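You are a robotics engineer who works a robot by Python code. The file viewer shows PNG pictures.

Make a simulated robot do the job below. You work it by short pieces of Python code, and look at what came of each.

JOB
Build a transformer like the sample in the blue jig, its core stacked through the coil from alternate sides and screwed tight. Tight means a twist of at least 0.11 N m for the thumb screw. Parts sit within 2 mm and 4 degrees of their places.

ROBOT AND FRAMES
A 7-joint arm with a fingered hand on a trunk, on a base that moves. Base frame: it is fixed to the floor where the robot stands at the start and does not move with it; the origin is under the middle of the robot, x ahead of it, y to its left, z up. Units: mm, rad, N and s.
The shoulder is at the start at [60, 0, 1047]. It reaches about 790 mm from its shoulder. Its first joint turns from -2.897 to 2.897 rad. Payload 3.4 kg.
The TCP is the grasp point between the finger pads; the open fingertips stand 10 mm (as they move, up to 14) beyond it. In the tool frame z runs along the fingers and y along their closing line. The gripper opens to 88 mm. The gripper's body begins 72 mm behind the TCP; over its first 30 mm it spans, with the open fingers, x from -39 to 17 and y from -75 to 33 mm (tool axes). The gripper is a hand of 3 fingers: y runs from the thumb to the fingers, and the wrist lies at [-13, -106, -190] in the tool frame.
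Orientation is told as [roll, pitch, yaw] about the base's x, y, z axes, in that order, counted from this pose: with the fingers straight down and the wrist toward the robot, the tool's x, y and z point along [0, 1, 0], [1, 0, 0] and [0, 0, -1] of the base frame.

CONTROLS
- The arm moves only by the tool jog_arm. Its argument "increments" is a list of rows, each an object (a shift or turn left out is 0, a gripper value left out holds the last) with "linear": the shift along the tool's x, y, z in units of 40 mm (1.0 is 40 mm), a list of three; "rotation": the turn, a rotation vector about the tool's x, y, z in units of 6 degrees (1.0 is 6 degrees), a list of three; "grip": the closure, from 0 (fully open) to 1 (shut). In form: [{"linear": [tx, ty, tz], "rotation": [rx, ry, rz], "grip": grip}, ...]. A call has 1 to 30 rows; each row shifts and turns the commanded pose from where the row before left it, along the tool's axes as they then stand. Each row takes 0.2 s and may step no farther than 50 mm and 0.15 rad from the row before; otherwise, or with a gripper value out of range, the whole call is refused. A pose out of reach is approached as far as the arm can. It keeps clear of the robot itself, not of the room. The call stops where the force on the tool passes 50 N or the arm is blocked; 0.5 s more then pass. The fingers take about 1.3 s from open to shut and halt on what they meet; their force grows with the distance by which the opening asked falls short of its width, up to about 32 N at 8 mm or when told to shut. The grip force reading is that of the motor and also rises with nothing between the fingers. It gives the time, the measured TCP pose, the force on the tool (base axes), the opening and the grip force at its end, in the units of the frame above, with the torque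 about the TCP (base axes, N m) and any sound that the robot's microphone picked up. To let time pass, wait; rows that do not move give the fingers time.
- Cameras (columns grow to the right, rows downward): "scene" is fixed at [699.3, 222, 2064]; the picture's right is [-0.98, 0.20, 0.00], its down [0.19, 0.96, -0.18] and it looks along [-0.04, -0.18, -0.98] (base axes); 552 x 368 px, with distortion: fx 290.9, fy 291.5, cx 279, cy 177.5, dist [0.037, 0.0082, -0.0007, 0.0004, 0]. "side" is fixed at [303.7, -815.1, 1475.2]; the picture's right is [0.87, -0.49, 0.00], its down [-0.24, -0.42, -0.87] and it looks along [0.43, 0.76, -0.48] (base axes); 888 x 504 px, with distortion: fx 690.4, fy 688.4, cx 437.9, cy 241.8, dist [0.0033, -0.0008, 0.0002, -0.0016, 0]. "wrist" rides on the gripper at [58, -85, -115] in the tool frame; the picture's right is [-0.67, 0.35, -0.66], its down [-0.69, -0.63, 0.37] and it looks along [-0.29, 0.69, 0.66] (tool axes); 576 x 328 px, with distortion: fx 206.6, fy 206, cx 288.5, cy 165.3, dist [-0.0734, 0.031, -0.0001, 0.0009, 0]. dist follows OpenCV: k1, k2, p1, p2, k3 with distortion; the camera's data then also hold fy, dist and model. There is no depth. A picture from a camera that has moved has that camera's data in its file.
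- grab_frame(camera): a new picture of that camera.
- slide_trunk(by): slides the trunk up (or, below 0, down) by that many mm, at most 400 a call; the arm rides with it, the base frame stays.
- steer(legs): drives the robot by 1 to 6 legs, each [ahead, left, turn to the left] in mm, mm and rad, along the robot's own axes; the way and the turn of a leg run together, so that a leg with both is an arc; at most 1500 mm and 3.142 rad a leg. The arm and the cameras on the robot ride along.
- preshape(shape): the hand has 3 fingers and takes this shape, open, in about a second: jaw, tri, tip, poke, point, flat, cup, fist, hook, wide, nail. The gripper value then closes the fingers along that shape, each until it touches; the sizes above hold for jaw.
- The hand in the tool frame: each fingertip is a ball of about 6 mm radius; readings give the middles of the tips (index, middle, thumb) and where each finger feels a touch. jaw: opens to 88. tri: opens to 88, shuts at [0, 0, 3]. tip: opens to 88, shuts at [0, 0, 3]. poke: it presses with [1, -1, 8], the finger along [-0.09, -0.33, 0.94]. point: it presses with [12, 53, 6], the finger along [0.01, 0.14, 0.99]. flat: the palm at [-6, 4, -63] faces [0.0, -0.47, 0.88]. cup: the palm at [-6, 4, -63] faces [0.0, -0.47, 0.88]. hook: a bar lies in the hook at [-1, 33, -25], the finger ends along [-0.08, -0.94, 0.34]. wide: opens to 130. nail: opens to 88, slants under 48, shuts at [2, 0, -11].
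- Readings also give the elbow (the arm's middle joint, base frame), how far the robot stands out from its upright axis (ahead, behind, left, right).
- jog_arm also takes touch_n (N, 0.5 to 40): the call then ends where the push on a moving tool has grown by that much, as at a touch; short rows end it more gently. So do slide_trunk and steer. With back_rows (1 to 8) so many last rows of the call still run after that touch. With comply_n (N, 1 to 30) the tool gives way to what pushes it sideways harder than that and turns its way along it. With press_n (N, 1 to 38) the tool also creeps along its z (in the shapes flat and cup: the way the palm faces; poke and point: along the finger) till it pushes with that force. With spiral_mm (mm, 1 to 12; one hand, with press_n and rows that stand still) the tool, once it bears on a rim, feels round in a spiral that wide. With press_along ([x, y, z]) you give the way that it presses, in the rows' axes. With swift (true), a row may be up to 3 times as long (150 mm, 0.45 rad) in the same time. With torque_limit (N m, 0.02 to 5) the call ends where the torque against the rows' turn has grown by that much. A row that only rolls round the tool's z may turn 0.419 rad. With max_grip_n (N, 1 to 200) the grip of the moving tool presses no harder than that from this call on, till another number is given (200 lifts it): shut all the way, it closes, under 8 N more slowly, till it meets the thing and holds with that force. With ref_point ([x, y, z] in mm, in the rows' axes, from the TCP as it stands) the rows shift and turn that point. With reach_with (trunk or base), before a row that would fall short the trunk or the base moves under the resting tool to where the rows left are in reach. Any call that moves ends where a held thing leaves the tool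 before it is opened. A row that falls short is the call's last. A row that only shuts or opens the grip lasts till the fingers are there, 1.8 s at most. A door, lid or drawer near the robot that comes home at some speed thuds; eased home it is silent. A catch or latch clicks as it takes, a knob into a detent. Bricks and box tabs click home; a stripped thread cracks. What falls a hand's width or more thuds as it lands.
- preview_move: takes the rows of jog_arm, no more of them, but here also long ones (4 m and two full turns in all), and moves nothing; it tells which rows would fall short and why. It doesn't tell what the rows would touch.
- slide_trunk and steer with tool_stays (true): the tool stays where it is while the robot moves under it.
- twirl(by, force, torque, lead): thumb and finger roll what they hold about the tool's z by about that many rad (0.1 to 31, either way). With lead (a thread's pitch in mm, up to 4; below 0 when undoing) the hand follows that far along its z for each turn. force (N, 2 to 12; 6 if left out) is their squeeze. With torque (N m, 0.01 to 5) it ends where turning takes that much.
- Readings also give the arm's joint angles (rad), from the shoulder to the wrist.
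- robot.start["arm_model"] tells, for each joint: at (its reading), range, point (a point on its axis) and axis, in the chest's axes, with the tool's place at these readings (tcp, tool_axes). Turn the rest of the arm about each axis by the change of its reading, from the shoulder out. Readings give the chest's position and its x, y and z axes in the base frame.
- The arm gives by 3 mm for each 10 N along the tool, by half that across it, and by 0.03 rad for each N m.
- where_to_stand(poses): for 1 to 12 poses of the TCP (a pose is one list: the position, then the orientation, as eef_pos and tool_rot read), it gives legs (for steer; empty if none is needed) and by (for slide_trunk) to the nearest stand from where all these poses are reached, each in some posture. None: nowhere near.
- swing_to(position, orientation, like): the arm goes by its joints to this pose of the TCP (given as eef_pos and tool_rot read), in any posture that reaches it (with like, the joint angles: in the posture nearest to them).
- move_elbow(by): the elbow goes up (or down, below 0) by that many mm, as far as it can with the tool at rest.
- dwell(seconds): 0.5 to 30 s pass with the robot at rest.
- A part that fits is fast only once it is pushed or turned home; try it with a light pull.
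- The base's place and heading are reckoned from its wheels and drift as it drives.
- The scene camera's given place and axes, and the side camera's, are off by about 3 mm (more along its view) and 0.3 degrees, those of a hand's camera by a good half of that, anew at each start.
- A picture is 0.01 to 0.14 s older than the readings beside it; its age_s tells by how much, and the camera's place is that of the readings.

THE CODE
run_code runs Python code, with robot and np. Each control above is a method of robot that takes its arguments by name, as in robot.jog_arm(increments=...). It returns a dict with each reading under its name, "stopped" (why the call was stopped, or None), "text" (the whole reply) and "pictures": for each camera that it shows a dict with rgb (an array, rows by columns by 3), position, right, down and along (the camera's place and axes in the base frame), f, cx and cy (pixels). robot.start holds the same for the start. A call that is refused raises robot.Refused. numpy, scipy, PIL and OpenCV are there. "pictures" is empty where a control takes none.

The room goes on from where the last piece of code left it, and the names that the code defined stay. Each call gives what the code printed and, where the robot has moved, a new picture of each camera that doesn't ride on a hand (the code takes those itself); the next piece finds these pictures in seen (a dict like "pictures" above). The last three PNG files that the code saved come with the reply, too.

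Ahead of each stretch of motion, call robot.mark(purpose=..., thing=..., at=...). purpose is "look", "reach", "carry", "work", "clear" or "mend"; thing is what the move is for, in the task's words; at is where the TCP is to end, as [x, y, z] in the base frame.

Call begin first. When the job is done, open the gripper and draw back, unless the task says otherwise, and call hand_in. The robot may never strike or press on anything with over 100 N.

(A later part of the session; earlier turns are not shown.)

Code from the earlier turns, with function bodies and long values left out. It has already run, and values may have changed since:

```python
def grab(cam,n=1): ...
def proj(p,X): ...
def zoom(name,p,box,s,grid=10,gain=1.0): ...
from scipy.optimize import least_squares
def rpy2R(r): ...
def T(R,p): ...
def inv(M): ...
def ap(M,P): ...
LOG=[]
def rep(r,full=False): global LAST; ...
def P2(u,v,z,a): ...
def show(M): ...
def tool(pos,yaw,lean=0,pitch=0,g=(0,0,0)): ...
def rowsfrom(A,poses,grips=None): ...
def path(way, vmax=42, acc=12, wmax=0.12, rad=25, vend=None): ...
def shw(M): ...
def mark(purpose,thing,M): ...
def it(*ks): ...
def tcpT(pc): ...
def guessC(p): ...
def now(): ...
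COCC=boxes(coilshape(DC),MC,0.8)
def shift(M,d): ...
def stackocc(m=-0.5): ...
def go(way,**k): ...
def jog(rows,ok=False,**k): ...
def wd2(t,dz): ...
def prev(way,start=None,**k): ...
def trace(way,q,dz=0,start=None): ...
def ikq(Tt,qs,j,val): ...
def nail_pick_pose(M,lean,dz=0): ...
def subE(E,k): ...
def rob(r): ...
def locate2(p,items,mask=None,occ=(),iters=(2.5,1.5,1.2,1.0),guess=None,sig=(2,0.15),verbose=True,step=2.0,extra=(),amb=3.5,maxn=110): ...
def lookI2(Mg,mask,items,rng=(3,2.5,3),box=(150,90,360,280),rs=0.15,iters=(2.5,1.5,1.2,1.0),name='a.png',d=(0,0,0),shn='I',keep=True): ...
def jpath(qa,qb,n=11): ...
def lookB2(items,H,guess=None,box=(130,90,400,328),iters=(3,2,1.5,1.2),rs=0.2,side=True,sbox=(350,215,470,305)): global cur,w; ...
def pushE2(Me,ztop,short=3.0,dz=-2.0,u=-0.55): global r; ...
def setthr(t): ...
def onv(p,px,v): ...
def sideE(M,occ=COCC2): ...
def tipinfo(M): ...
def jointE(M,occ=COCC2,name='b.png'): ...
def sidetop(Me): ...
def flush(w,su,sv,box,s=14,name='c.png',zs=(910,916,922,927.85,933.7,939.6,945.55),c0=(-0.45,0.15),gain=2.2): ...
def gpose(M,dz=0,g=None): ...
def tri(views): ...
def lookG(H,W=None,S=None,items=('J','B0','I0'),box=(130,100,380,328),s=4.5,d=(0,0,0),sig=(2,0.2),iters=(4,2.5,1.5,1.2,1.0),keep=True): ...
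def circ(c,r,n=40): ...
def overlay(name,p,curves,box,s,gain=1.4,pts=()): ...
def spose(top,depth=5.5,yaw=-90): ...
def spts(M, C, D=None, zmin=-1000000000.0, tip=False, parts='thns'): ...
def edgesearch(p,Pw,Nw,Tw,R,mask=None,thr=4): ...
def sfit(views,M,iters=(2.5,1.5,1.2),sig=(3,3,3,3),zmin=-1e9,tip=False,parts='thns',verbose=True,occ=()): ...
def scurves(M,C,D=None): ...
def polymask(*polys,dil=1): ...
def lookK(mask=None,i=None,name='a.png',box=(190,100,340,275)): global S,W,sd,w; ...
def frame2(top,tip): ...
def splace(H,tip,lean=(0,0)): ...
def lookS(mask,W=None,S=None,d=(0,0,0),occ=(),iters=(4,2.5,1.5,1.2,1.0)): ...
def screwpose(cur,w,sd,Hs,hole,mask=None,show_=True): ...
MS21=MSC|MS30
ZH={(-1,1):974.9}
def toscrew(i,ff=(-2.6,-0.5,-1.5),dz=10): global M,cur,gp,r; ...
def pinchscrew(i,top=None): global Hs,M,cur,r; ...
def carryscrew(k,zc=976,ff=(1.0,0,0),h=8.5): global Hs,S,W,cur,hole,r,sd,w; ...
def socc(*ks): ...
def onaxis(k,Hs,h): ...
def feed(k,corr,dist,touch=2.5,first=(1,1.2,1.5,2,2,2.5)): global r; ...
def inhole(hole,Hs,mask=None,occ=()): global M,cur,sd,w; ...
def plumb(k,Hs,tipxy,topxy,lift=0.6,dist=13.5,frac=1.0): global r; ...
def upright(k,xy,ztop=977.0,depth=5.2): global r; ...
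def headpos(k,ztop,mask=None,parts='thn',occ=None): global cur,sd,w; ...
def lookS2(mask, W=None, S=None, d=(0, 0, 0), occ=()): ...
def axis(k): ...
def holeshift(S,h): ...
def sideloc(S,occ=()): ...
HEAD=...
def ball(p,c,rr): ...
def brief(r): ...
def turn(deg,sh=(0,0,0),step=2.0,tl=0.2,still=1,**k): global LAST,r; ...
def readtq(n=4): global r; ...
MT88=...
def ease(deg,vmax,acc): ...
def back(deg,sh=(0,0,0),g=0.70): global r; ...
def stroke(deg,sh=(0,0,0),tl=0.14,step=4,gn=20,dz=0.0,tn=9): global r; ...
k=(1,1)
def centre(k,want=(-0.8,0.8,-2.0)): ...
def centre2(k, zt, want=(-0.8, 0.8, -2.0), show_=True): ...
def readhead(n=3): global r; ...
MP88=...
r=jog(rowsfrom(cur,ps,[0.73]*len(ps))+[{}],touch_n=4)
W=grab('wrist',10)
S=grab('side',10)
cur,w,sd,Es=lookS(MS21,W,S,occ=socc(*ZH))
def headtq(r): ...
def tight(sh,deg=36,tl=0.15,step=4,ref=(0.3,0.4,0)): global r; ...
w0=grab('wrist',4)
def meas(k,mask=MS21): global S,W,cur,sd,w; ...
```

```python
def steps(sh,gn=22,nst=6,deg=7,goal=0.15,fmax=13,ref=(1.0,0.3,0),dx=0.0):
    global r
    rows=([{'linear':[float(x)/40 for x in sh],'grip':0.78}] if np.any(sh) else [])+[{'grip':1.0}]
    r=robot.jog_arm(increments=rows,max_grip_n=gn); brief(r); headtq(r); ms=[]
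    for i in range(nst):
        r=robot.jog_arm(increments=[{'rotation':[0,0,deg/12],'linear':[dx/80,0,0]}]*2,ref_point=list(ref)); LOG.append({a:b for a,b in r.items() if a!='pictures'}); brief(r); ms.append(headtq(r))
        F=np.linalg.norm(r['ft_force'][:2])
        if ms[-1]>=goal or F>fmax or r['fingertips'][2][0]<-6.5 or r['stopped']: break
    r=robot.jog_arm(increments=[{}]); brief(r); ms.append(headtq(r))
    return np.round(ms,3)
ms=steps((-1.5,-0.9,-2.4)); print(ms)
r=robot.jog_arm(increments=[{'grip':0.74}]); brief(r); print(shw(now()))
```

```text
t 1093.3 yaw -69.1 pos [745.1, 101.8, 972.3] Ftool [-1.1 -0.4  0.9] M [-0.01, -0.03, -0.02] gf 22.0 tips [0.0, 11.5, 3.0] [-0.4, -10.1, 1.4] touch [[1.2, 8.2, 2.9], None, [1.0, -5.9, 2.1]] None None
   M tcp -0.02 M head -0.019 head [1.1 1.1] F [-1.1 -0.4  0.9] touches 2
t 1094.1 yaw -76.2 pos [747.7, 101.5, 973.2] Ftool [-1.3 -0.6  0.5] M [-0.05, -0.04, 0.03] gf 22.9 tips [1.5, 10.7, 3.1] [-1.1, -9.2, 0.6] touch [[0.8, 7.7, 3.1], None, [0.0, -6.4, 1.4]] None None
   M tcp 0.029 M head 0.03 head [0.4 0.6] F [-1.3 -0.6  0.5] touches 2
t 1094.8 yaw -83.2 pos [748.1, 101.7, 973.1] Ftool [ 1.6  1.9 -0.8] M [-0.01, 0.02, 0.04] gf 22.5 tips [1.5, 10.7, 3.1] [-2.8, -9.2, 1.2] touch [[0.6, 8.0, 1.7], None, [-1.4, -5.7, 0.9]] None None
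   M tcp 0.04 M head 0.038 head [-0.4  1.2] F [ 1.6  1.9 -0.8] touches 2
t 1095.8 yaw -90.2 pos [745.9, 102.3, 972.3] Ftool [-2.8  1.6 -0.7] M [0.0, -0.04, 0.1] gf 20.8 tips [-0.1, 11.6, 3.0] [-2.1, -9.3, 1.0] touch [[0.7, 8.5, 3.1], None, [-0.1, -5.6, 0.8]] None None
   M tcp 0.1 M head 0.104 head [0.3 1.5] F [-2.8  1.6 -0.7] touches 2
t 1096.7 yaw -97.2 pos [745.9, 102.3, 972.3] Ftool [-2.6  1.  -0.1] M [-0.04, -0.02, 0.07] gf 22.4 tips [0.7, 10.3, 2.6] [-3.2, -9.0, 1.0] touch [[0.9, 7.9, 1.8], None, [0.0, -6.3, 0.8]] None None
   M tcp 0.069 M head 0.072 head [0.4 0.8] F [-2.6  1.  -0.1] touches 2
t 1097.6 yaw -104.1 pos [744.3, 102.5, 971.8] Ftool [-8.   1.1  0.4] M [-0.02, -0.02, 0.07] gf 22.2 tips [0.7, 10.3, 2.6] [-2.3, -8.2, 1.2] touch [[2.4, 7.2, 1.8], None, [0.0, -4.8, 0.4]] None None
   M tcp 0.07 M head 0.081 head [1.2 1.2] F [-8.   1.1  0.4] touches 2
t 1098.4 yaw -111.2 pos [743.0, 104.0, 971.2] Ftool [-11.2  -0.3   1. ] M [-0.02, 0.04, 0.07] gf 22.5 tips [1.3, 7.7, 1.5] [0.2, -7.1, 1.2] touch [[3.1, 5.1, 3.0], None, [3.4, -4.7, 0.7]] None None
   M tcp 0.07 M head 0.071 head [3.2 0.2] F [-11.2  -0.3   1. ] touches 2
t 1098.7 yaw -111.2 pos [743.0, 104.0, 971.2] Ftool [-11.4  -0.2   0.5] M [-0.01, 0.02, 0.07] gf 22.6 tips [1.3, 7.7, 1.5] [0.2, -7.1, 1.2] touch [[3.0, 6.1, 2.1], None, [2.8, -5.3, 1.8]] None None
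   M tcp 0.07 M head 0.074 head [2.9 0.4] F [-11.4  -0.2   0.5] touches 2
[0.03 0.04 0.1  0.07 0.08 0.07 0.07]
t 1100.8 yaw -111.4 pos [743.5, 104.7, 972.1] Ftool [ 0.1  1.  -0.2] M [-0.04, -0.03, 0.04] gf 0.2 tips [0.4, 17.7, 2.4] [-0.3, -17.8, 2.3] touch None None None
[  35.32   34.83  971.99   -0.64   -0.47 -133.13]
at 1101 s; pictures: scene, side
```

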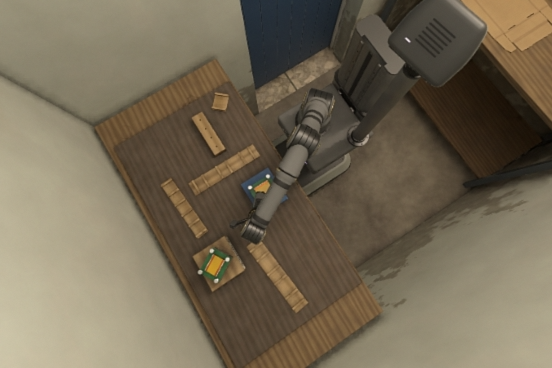

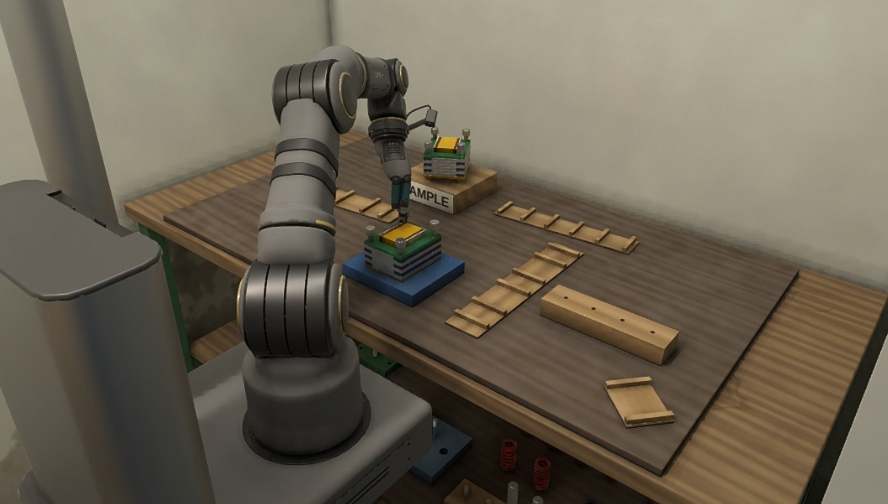

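```python
W=grab('wrist',10); S=grab('side',6)
cur,w,sd,Es=lookS(MS21,W,S,occ=socc(*ZH)); print('head in tool',ap(inv(cur),np.r_[HEAD[k],973.8]))
HEAD[k]=np.array([39.7,31.8])
GT=np.array([-1.3,1.5,0])
H=tool([*HEAD[k],985],-45,0,0,GT)
A=shift(cur,[0,0,9])
ps=path([cur,A,H],vmax=25,acc=8,wmax=0.14,rad=6); print(len(ps))
mark('mend','thumb screw',H)
r=jog(rowsfrom(cur,ps))
r=robot.preshape(shape='tri'); rep(r); print(r['fingertips'],shw(now()))
W=grab('wrist',10); S=grab('side',6)
w,Es=locate2(W,it('J','G'),MP88|MT88&(np.arange(328)[:,None]<215),occ=COCC+stackocc()+socc(*ZH),guess=guessC(W),sig=(1,0.2),iters=(4,2.5,1.5,1.2,1.0)); c=tcpT(w); print(shw(c)); sd=sideloc(S)
M,E2=sfit([(w,MT88,1)],P2(*HEAD[k],973.9,0),parts='th',iters=(3,2,1.2),sig=(2,2,0.3,0.3),zmin=952,occ=COCC); print('head',show(M),'in tool',ap(inv(c),M[:3,3]))
overlay('a.png',w,scurves(M,w['position']),(225,165,305,235),13,pts=E2[0]['m'])
```

```text
locate2 [(138, 0.15), (47, 0.32)] bias [-0.04  0.  ] dpos [-0.56  1.05  1.11] drot [ 0.13 -0.14  0.05]
tcp [  35.05   36.06  972.8    -0.63   -0.28 -133.08]
head in tool [ 6.59 -0.33 -1.08]
15
t 1104.1 pos [751.4, 102.6, 985.1] rot [-0.009, -0.008, -0.406] F [0.7, -0.5, 0.3] M [-0.04, -0.05, 0.01] w 24.6 gf 0.1 stop None
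   joints allow a turn about the tool's z of [1.92, -0.873]
t 1105.0 pos [751.5, 102.5, 985.1] rot [-0.008, -0.008, -0.407] F [1.5, 0.3, -0.3] M [-0.02, 0.04, -0.01] w 80.8 gf 0.1 stop None
[[6.8, 46.8, 3.0], [-8.4, 45.4, 4.3], [0.1, -49.1, 2.1]] [ 42.16  30.87 987.09  -0.42  -0.22 -44.9 ]
locate2 [(114, 0.09), (52, 0.24)] bias [-0.02  0.  ] dpos [ 0.3  -0.3   0.17] drot [ 0.02 -0.    0.03]
[ 42.52  30.62 987.22  -0.4   -0.2  -44.87]
 sfit {'h': (13, 0.22), 't': (19, 0.04)} sd [0.08 0.28 0.3  0.3  0.3 ]
head [ 40.08  30.54 973.93  -0.02   0.05  -0.  ] in tool [-1.68 -1.72 13.3 ]
at 1107 s; pictures: scene, side, a.png
```

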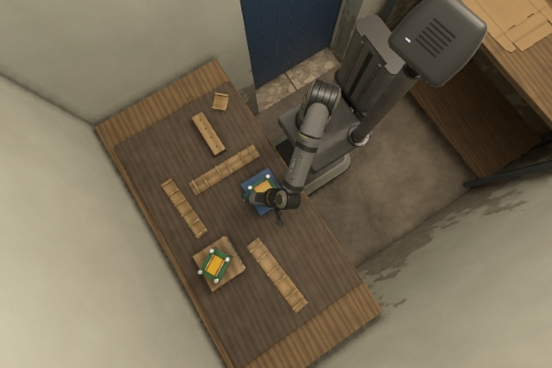

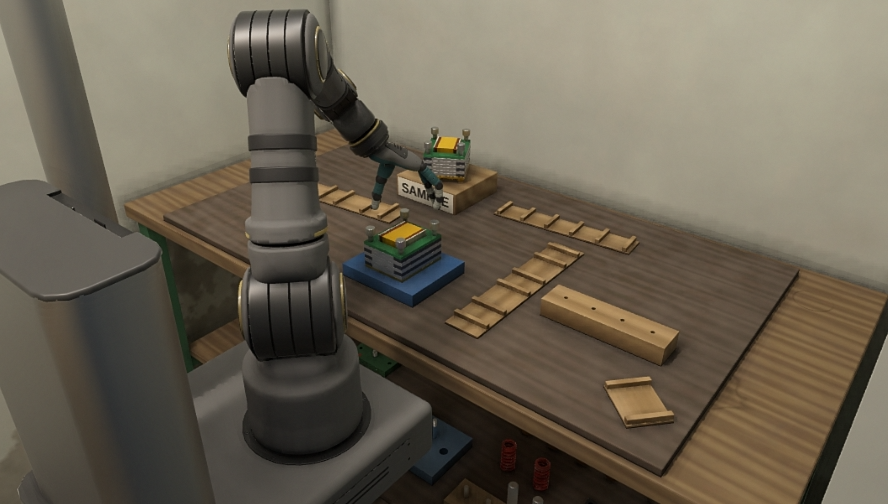

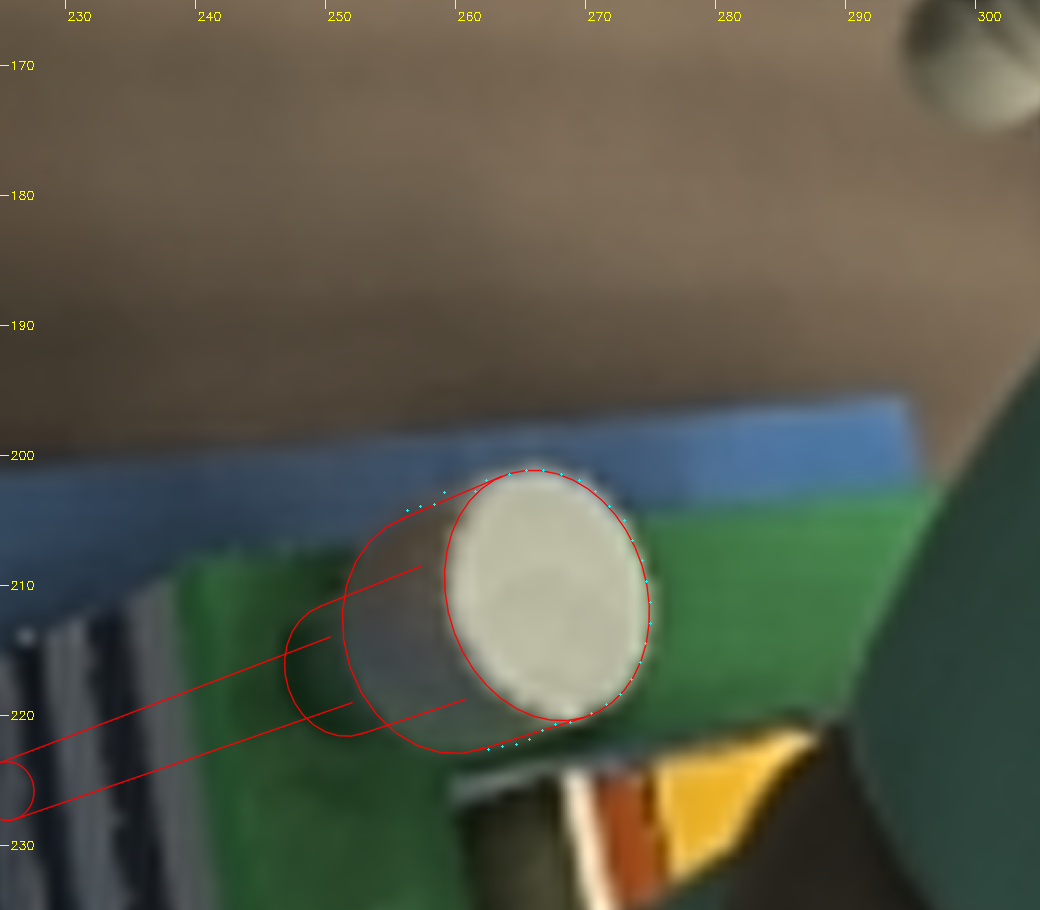

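```python
cur=now(); G=cur@T(np.eye(3),[0.35,-4.3,12.8]); A=cur@T(np.eye(3),[0.3,-3.8,4.0])
ps=path([cur,A,G],vmax=4,acc=2.2,rad=3); print(len(ps))
mark('reach','thumb screw',G)
r=jog(rowsfrom(cur,ps,[0.70]*len(ps))+[{}],touch_n=4); print(r['fingertips'])
s=centre2(k,-1.2,want=(-1.3,1.5,-1.2)); print(s)
S=grab('side',8); zoom('b.png',S,(378,185,430,237),18,gain=1.4)
```

```text
5
t 1110.6 pos [748.2, 103.9, 971.8] rot [-0.008, -0.008, -0.407] F [0.7, 0.4, 0.7] M [-0.01, 0.06, -0.01] w 25.3 gf 0.1 stop None
   joints allow a turn about the tool's z of [1.92, -0.873]
[[6.8, 17.2, 3.0], [-7.6, 18.1, 2.8], [0.0, -16.9, 2.4]]
head in tool [-1.44  1.29 -1.2 ] inliers 19 tcp by reading [ 39.48  34.24 974.08  -0.43  -0.27 -44.79] zt by reading 0.28
[-0.14 -0.21  0.  ]
at 1111 s; pictures: scene, side, a.png, b.png
```

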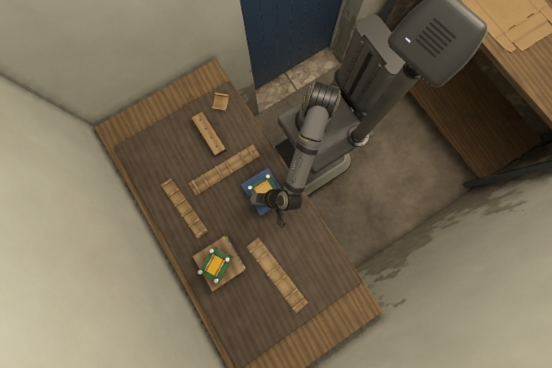

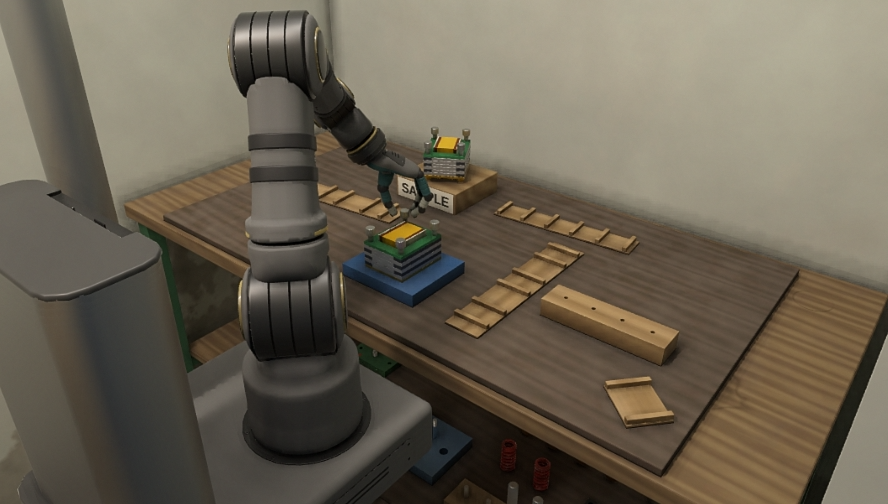

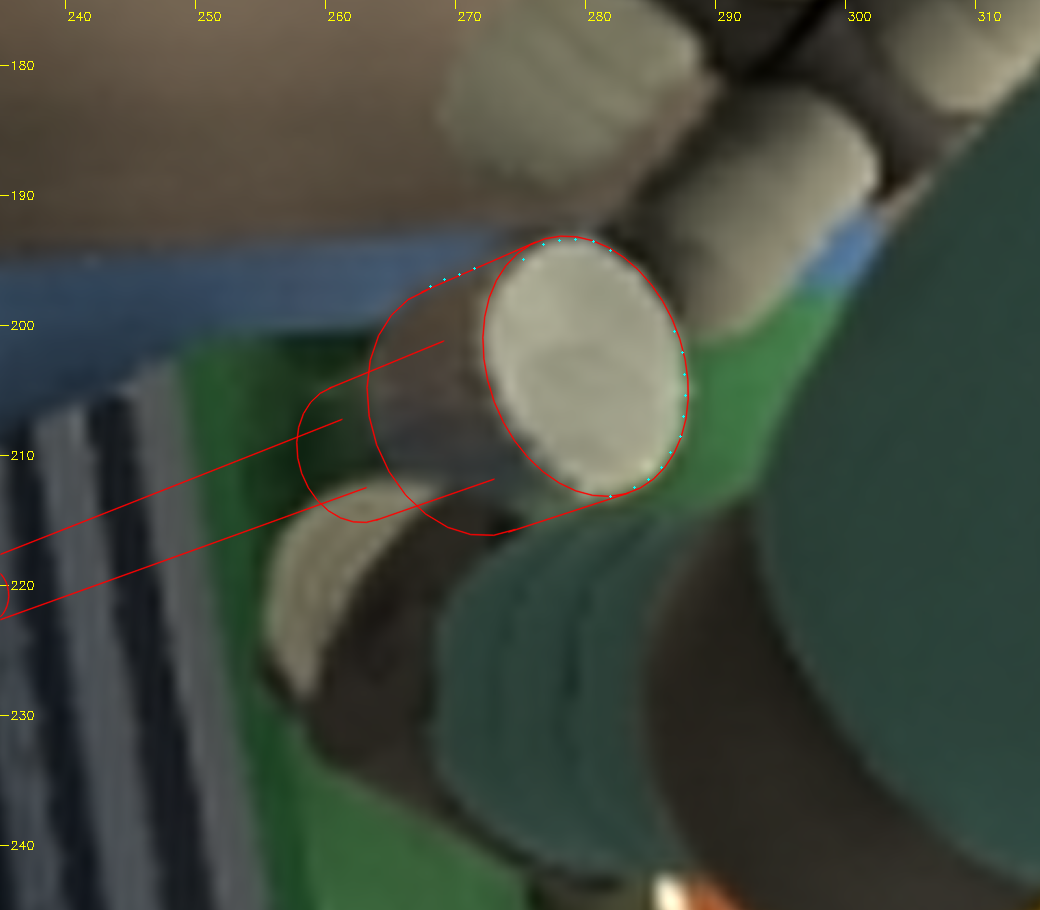

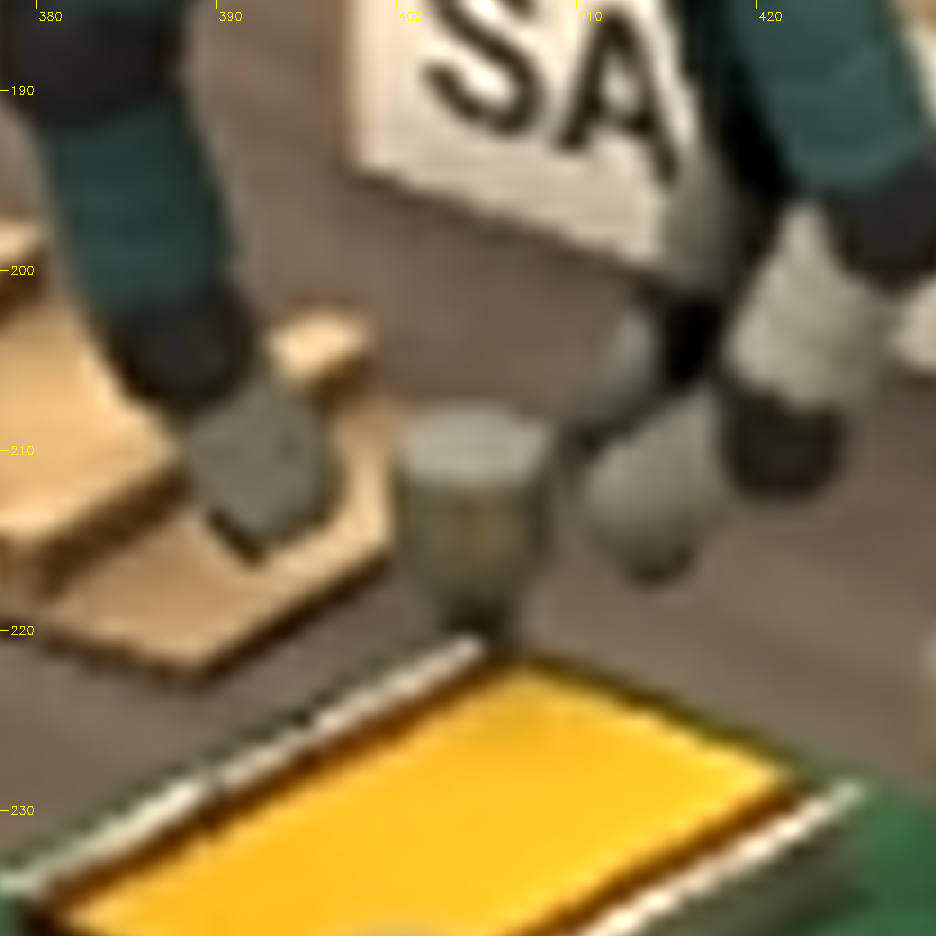

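```python
def headtq(r):
    Rt=rpy2R(np.array(r['tool_rot'])); F=Rt.T@np.array(r['ft_force']); Mt=Rt.T@np.array(r['wrist_torque'])
    P=np.array([t[:2] for t in (r.get('touch') or []) if t is not None])
    c=P.mean(0) if len(P)==2 else (least_squares(lambda c: np.linalg.norm(P-c,axis=1)-7.2,P.mean(0)).x if len(P)==3 else np.zeros(2))
    m=-(Mt[2]-(c[0]*F[1]-c[1]*F[0])/1000); print('t',r['time_s'],'yaw',round(np.degrees(r['tool_rot'][2])),'gf',r['finger_force'],'M tcp',round(-Mt[2],2),'M head',round(m,3),'head',c.round(1),'F',F.round(1),'n',len(P),'tips',r['fingertips'],str(r['stopped'])[:45],r.get('sound')); return m
def seg(deg,gn,tl,ref=(-1.4,1.5,0),sh=(0,0,0),step=5,pre=()):
    global r
    n=max(1,int(round(deg/step)))
    r=robot.jog_arm(increments=list(pre)+[{'rotation':[0,0,deg/n/6],'linear':[float(x)/n/40 for x in sh]}]*n,max_grip_n=gn,torque_limit=tl,ref_point=list(ref)); LOG.append({a:b for a,b in r.items() if a!='pictures'})
    return headtq(r),float(np.linalg.norm(r['ft_force'][:2]))
def still(n=2):
    global r
    v=[]
    for i in range(n): r=robot.jog_arm(increments=[{}]); v.append(headtq(r))
    return v
mark('work','thumb screw',G)
m,F=seg(55,18,0.17,pre=[{'grip':1.0}])
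if F<10 and m<0.15: m,F=seg(20,23,max(0.05,0.18-m))
if F<10.5 and m<0.15: m,F=seg(18,29,max(0.05,0.18-m),ref=(-2,3,0),step=4.5)
print(m,F)
w0=grab('wrist',2); zoom('a.png',w0,(220,140,340,260),8,gain=1.4)
```

```text
t 1116.2 yaw -78 gf 18.3 M tcp -0.01 M head 0.003 head [1.8 2.7] F [-0.2  6.7 -1.5] n 2 tips [[9.5, 6.1, 3.1], [-7.8, 8.1, 3.0], [9.0, -0.2, -0.2]] None None
t 1117.3 yaw -98 gf 23.7 M tcp 0.05 M head 0.05 head [0. 0.] F [3.2 9.2 0.4] n 1 tips [[10.8, 7.3, 4.3], [-7.2, 6.7, 3.2], [9.4, 2.6, -0.6]] None None
t 1118.5 yaw -116 gf 28.6 M tcp 0.07 M head 0.07 head [0. 0.] F [ 3.7 13.6 -0.1] n 1 tips [[8.2, 7.6, 3.9], [-6.5, 7.3, 3.4], [7.2, 4.1, -2.4]] None None
0.07042139270680016 14.061649974309558
at 1119 s; pictures: scene, side, a.png
```

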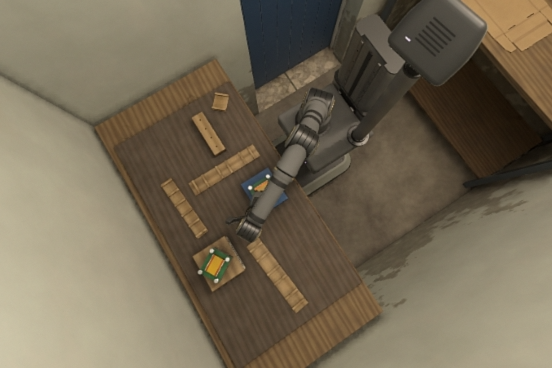

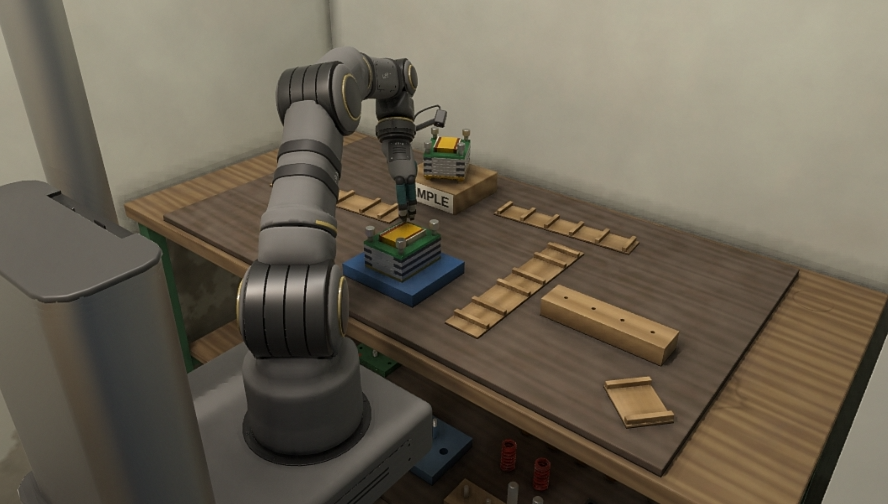

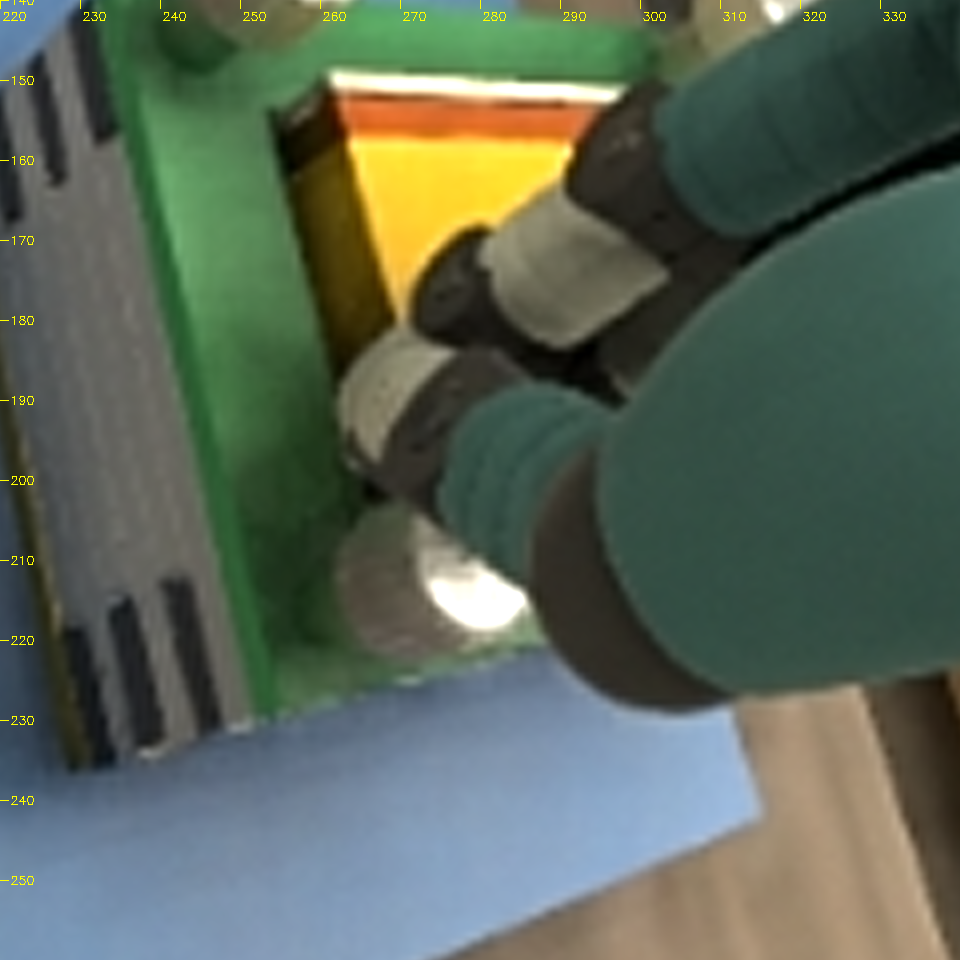

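```python
mark('mend','thumb screw',tool([*HEAD[k],972.5],-35,0,0,GT))
v=ease(-103,11,4); gs=[0.62,0.62,0.62]+[0.70]*20
r=robot.jog_arm(increments=[{'grip':0.62}]+[{'rotation':[0,0,float(a)/6],'grip':gs[i]} for i,a in enumerate(v)],ref_point=[-1.5,1.8,0]); rep(r); print(r['fingertips'])
s=centre2(k,-1.2,want=(-0.8,0.7,-1.2)); print(s)
S=grab('side',10); sd=sideloc(S); C=now()
tips=[ap(C,np.array(t)) for t in r['fingertips']]
a=proj(sd,np.r_[HEAD[k],973.8])[0]
overlay('b.png',sd,scurves(P2(*HEAD[k],973.8,0),sd['position'])+[ball(sd,t,6) for t in tips],(int(a[0])-25,int(a[1])-22,int(a[0])+25,int(a[1])+28),18)
```

```text
t 1123.0 pos [746.9, 101.3, 971.4] rot [-0.009, -0.011, -0.235] F [-0.4, 0.1, -0.8] M [-0.02, 0.0, 0.02] w 25.5 gf 0.1 stop None
   joints allow a turn about the tool's z of [2.094, -0.698]
[[7.0, 18.9, 4.0], [-8.5, 18.9, 3.9], [-0.1, -20.1, 3.1]]
head in tool [-0.27  1.12 -1.2 ] inliers 19 tcp by reading [ 37.77  31.55 973.05  -0.53  -0.45 -35.07] zt by reading -0.75
[ 0.53  0.42 -0.  ]
at 1123 s; pictures: scene, side, a.png, b.png
```

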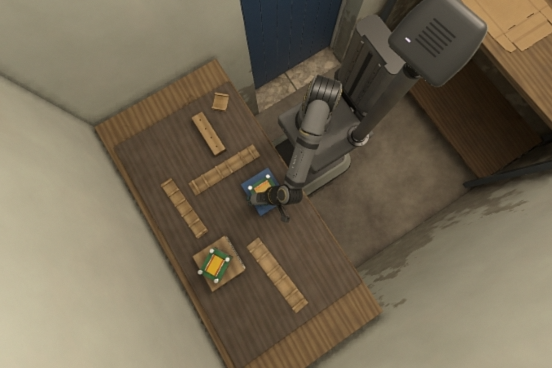

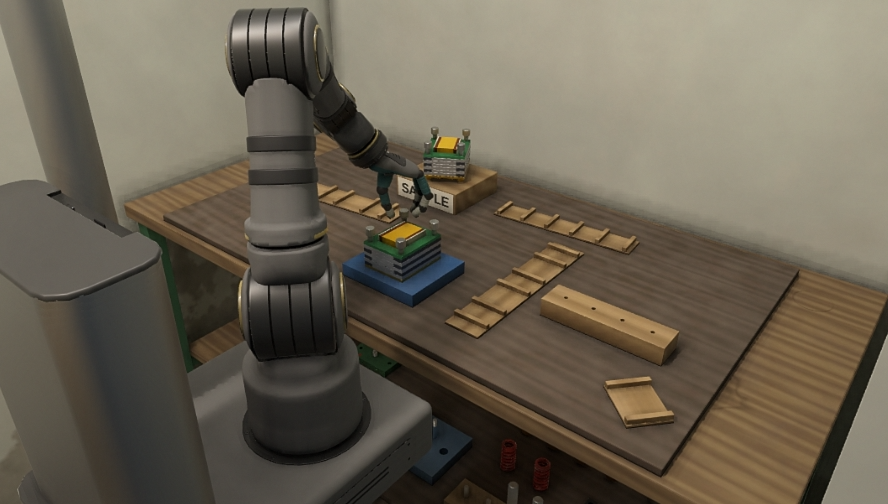

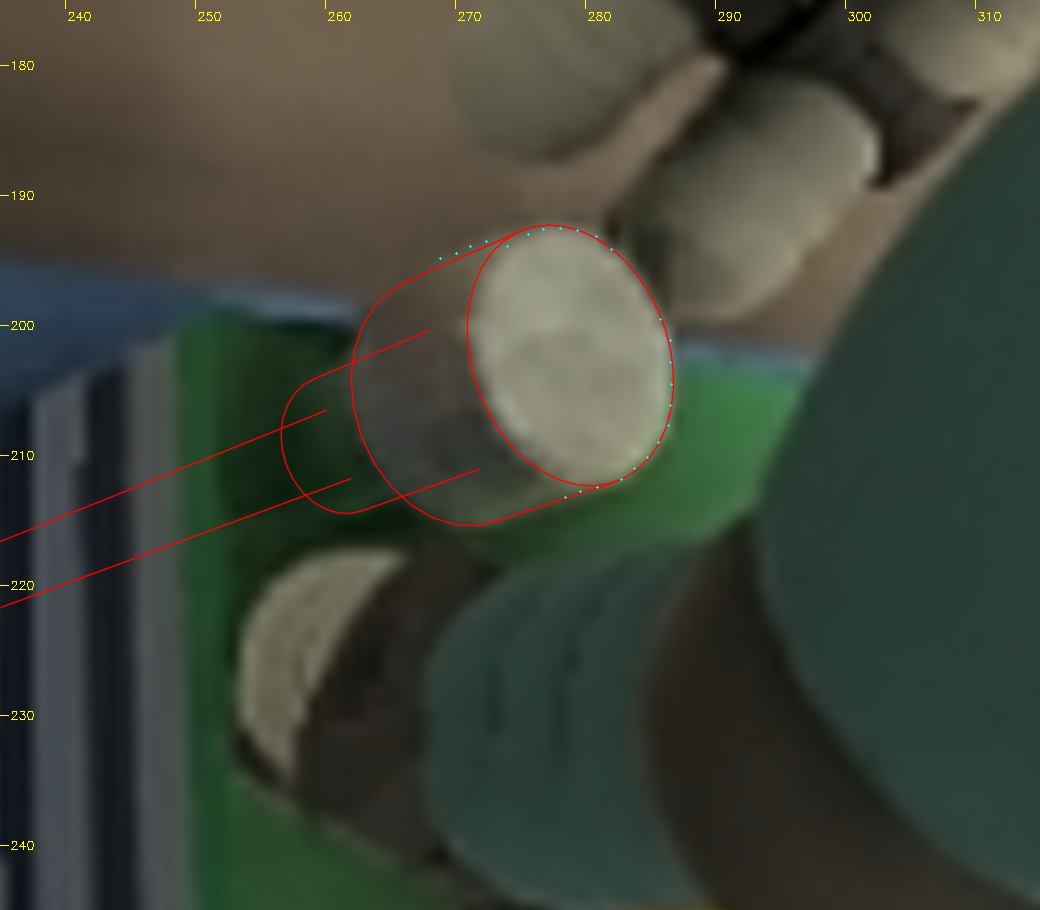

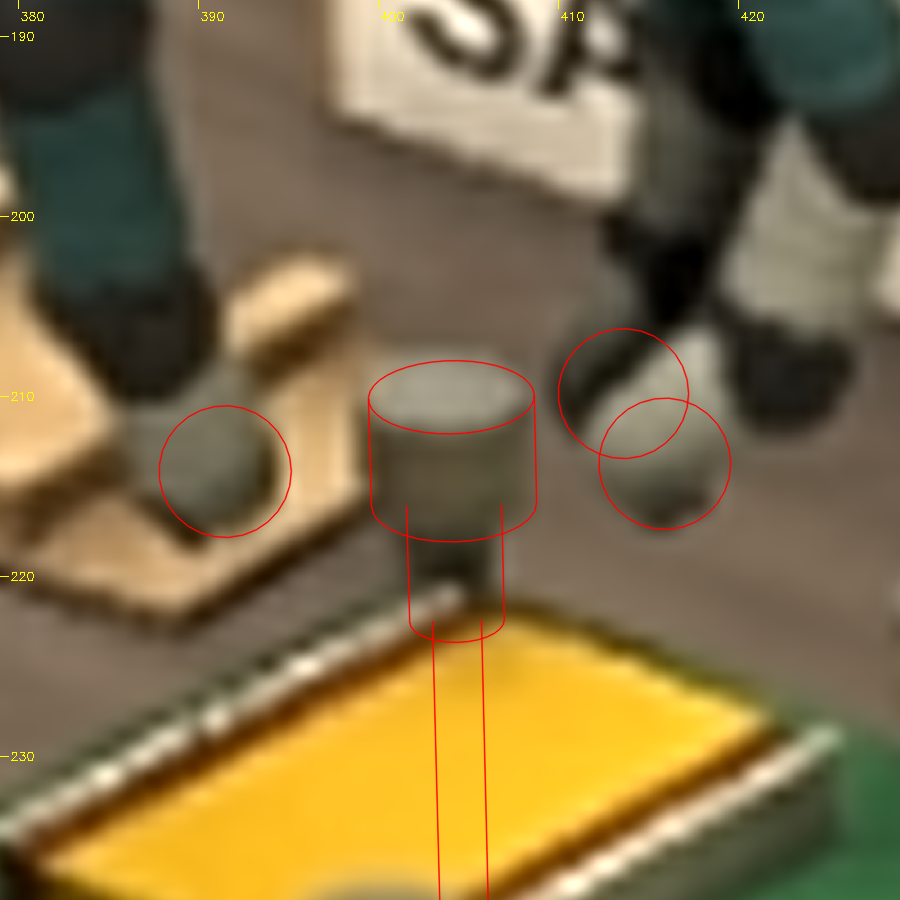

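```python
mark('work','thumb screw',tool([*HEAD[k],972.0],-120,0,0,GT))
r=robot.jog_arm(increments=[{'linear':[0.4/40,0.3/40,0.7/40],'grip':0.77},{'grip':1.0}],max_grip_n=13); headtq(r)
def nt(): return len([t for t in (r.get('touch') or []) if t is not None])
R0=(-0.9,0.9,0)
if nt()==3:
    m,F=seg(30,14,0.17,ref=R0)
    if nt()==3 and F<9: m,F=seg(40,18,0.17-m,ref=R0)
w0=grab('wrist',2); zoom('a.png',w0,(220,140,340,260),8,gain=1.4)
```

```text
t 1125.3 yaw -13 gf 13.0 M tcp 0.05 M head 0.043 head [-3.1 -0.2] F [2.4 2.5 0.2] n 3 tips [[6.5, 5.8, 1.9], [-7.9, 8.8, 2.9], [0.8, -10.6, 2.3]] None None
Traceback (most recent call last):
  File "code386", line 6, in <module>
    m,F=seg(30,14,0.17,ref=R0)
        ~~~^^^^^^^^^^^^^^^^^^^
  File "code384", line 10, in seg
    return headtq(r),float(np.linalg.norm(r['ft_force'][:2]))
           ~~~~~~^^^
  File "code384", line 5, in headtq
    m=-(Mt[2]-(c[0]*F[1]-c[1]*F[0])/1000); print('t',r['time_s'],'yaw',round(np.degrees(r['tool_rot'][2])),'gf',r['finger_force'],'M tcp',round(-Mt[2],2),'M head',round(m,3),'head',c.round(1),'F',F.round(1),'n',len(P),'tips',r['fingertips'],str(r['stopped'])[:45],r.get('sound')); return m
        ~~^^^
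IndexError: invalid index to scalar variable.
at 1127 s; pictures: scene, side
```

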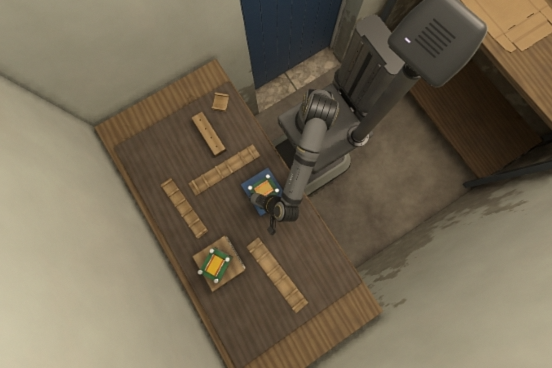

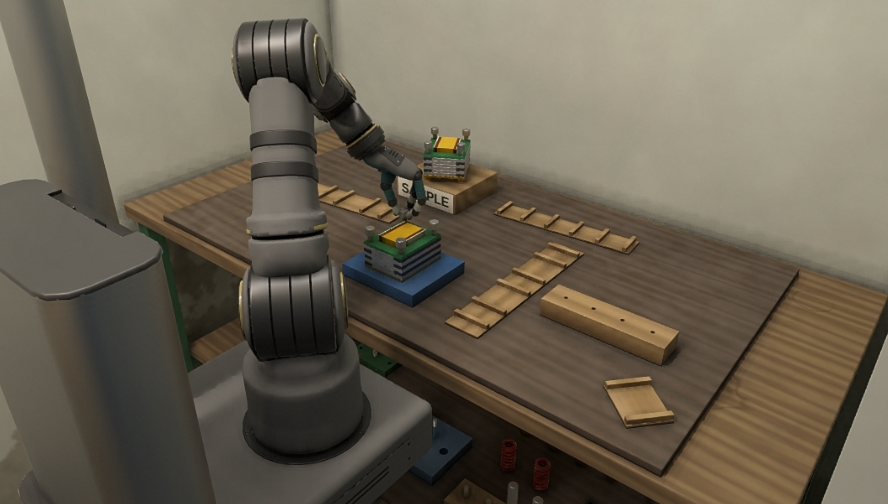

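```python
R0=np.array([[0,1,0],[1,0,0],[0,0,-1.0]]); RF=(-0.9,0.9,0)
print(rpy2R(np.zeros(3))); headtq(r); print(r['touch'],shw(now()))
w0=grab('wrist',3); zoom('a.png',w0,(220,140,340,260),8,gain=1.4)
```

```text
[[ 0.  1.  0.]
 [ 1.  0.  0.]
 [ 0.  0. -1.]]
t 1126.9 yaw -43 gf 14.0 M tcp 0.03 M head 0.02 head [-3.1  1.1] F [5.4 1.3 0. ] n 3 tips [[6.9, 1.4, 2.1], [-6.2, 10.6, 3.7], [-3.1, -9.7, 0.3]] None None
[[3.9, 2.1, 2.6], [-4.8, 7.6, 3.4], [-2.9, -5.6, 1.4]] [ 40.88  34.   973.62   0.09  -0.59 -64.42]
at 1127 s; pictures: a.png
```

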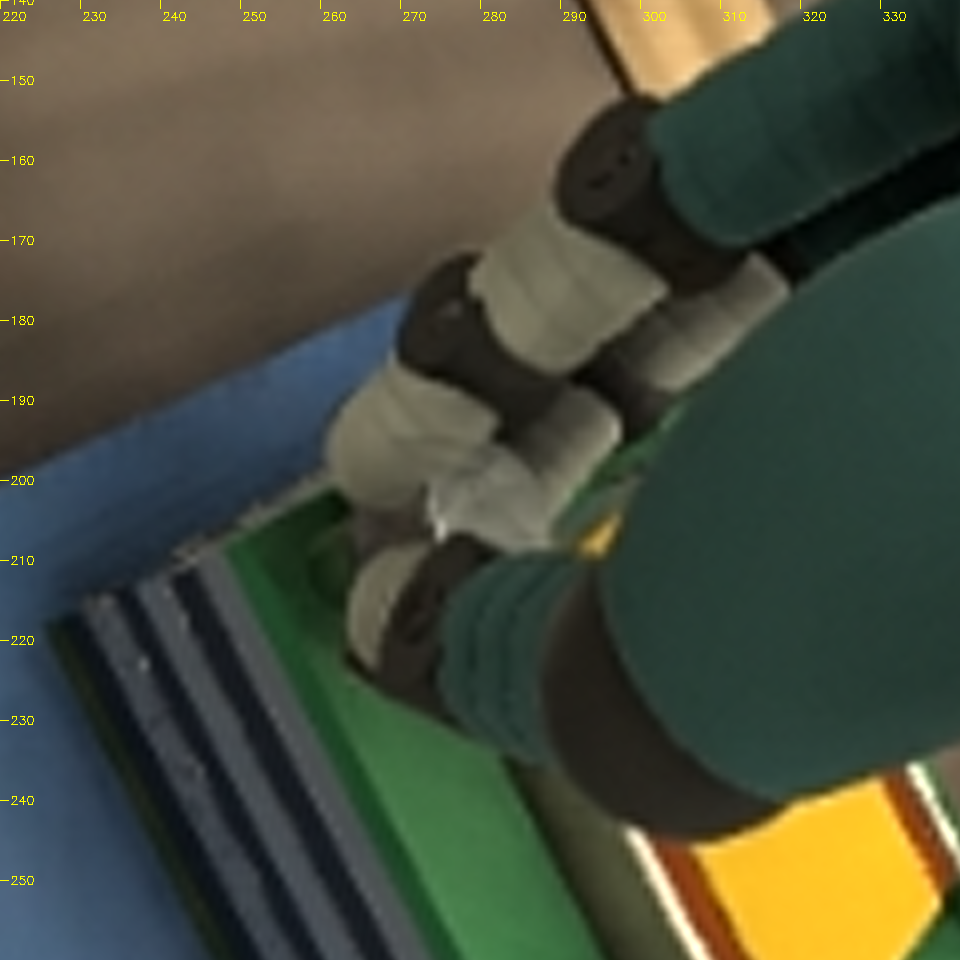

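```python
m,F=seg(25,19,0.16,ref=(-1.5,1.2,0),sh=(-0.5,-1.0,0))
if nt()==3 and F<10 and m<0.15: m,F=seg(18,24,max(0.05,0.18-m),ref=(-2,2.5,0),step=4.5)
w0=grab('wrist',2); zoom('a.png',w0,(220,140,340,260),8,gain=1.4)
```

```text
t 1128.5 yaw -68 gf 19.0 M tcp 0.09 M head 0.079 head [-3.7  0.9] F [10.9  0.2  0.1] n 3 tips [[5.8, -0.4, 1.5], [-6.9, 10.6, 4.1], [3.6, -7.3, 1.1]] None None
at 1128 s; pictures: scene, side, a.png
```

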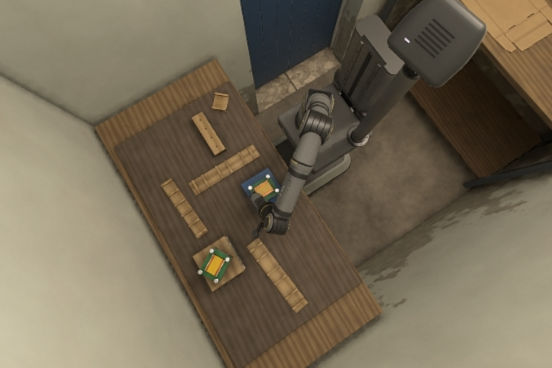

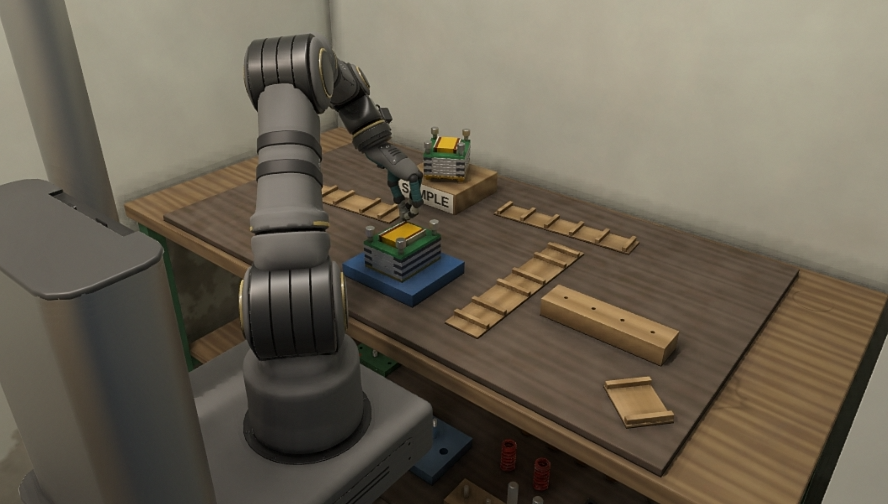

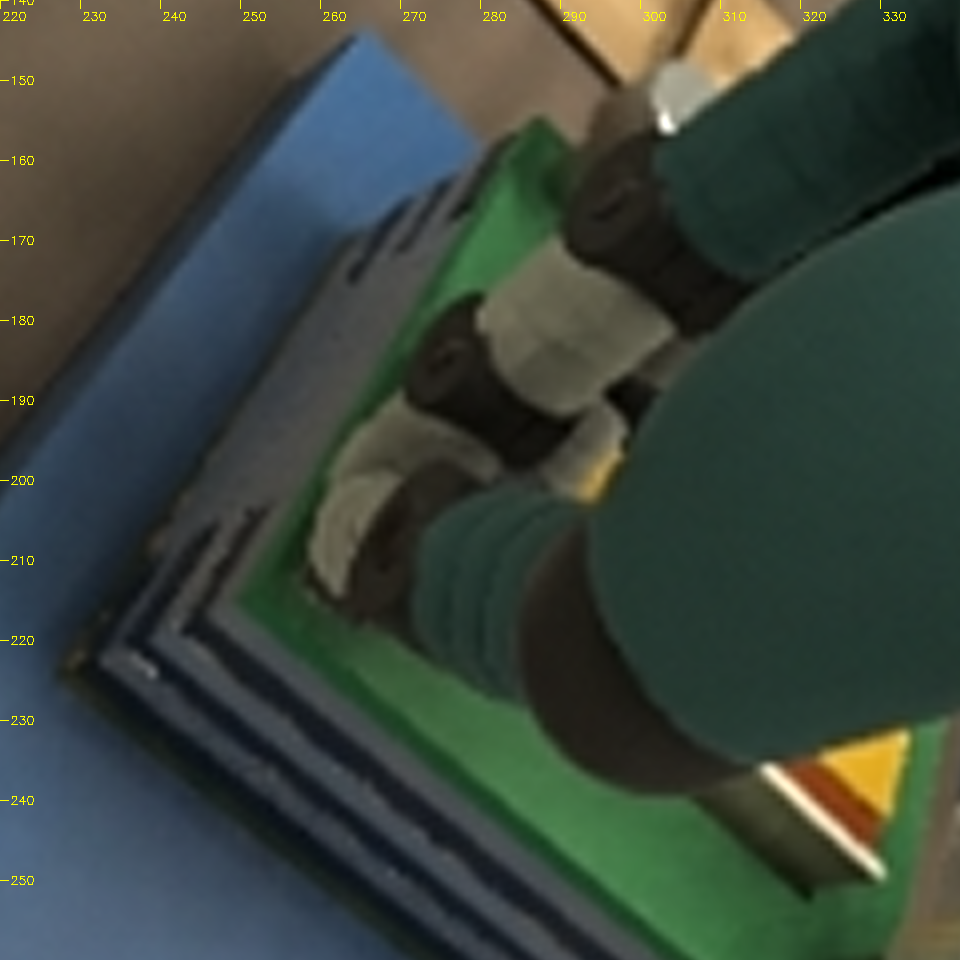

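```python
m,F=seg(20,19,0.12,ref=(-2.5,2.0,0),sh=(-2.4,-2.6,0))
w0=grab('wrist',2); zoom('a.png',w0,(220,140,340,260),8,gain=1.4); print(r.get('touch'))
```

```text
t 1130.3 yaw -88 gf 18.3 M tcp 0.09 M head 0.058 head [-4.9  1. ] F [19.8  2.4 -0. ] n 3 tips [[4.8, -1.2, 0.9], [-7.8, 10.8, 4.5], [1.7, -6.4, 0.4]] None None
[[2.0, -0.3, 5.9], [-7.3, 7.9, 4.0], [1.2, -3.4, 0.9]]
at 1130 s; pictures: scene, side, a.png
```

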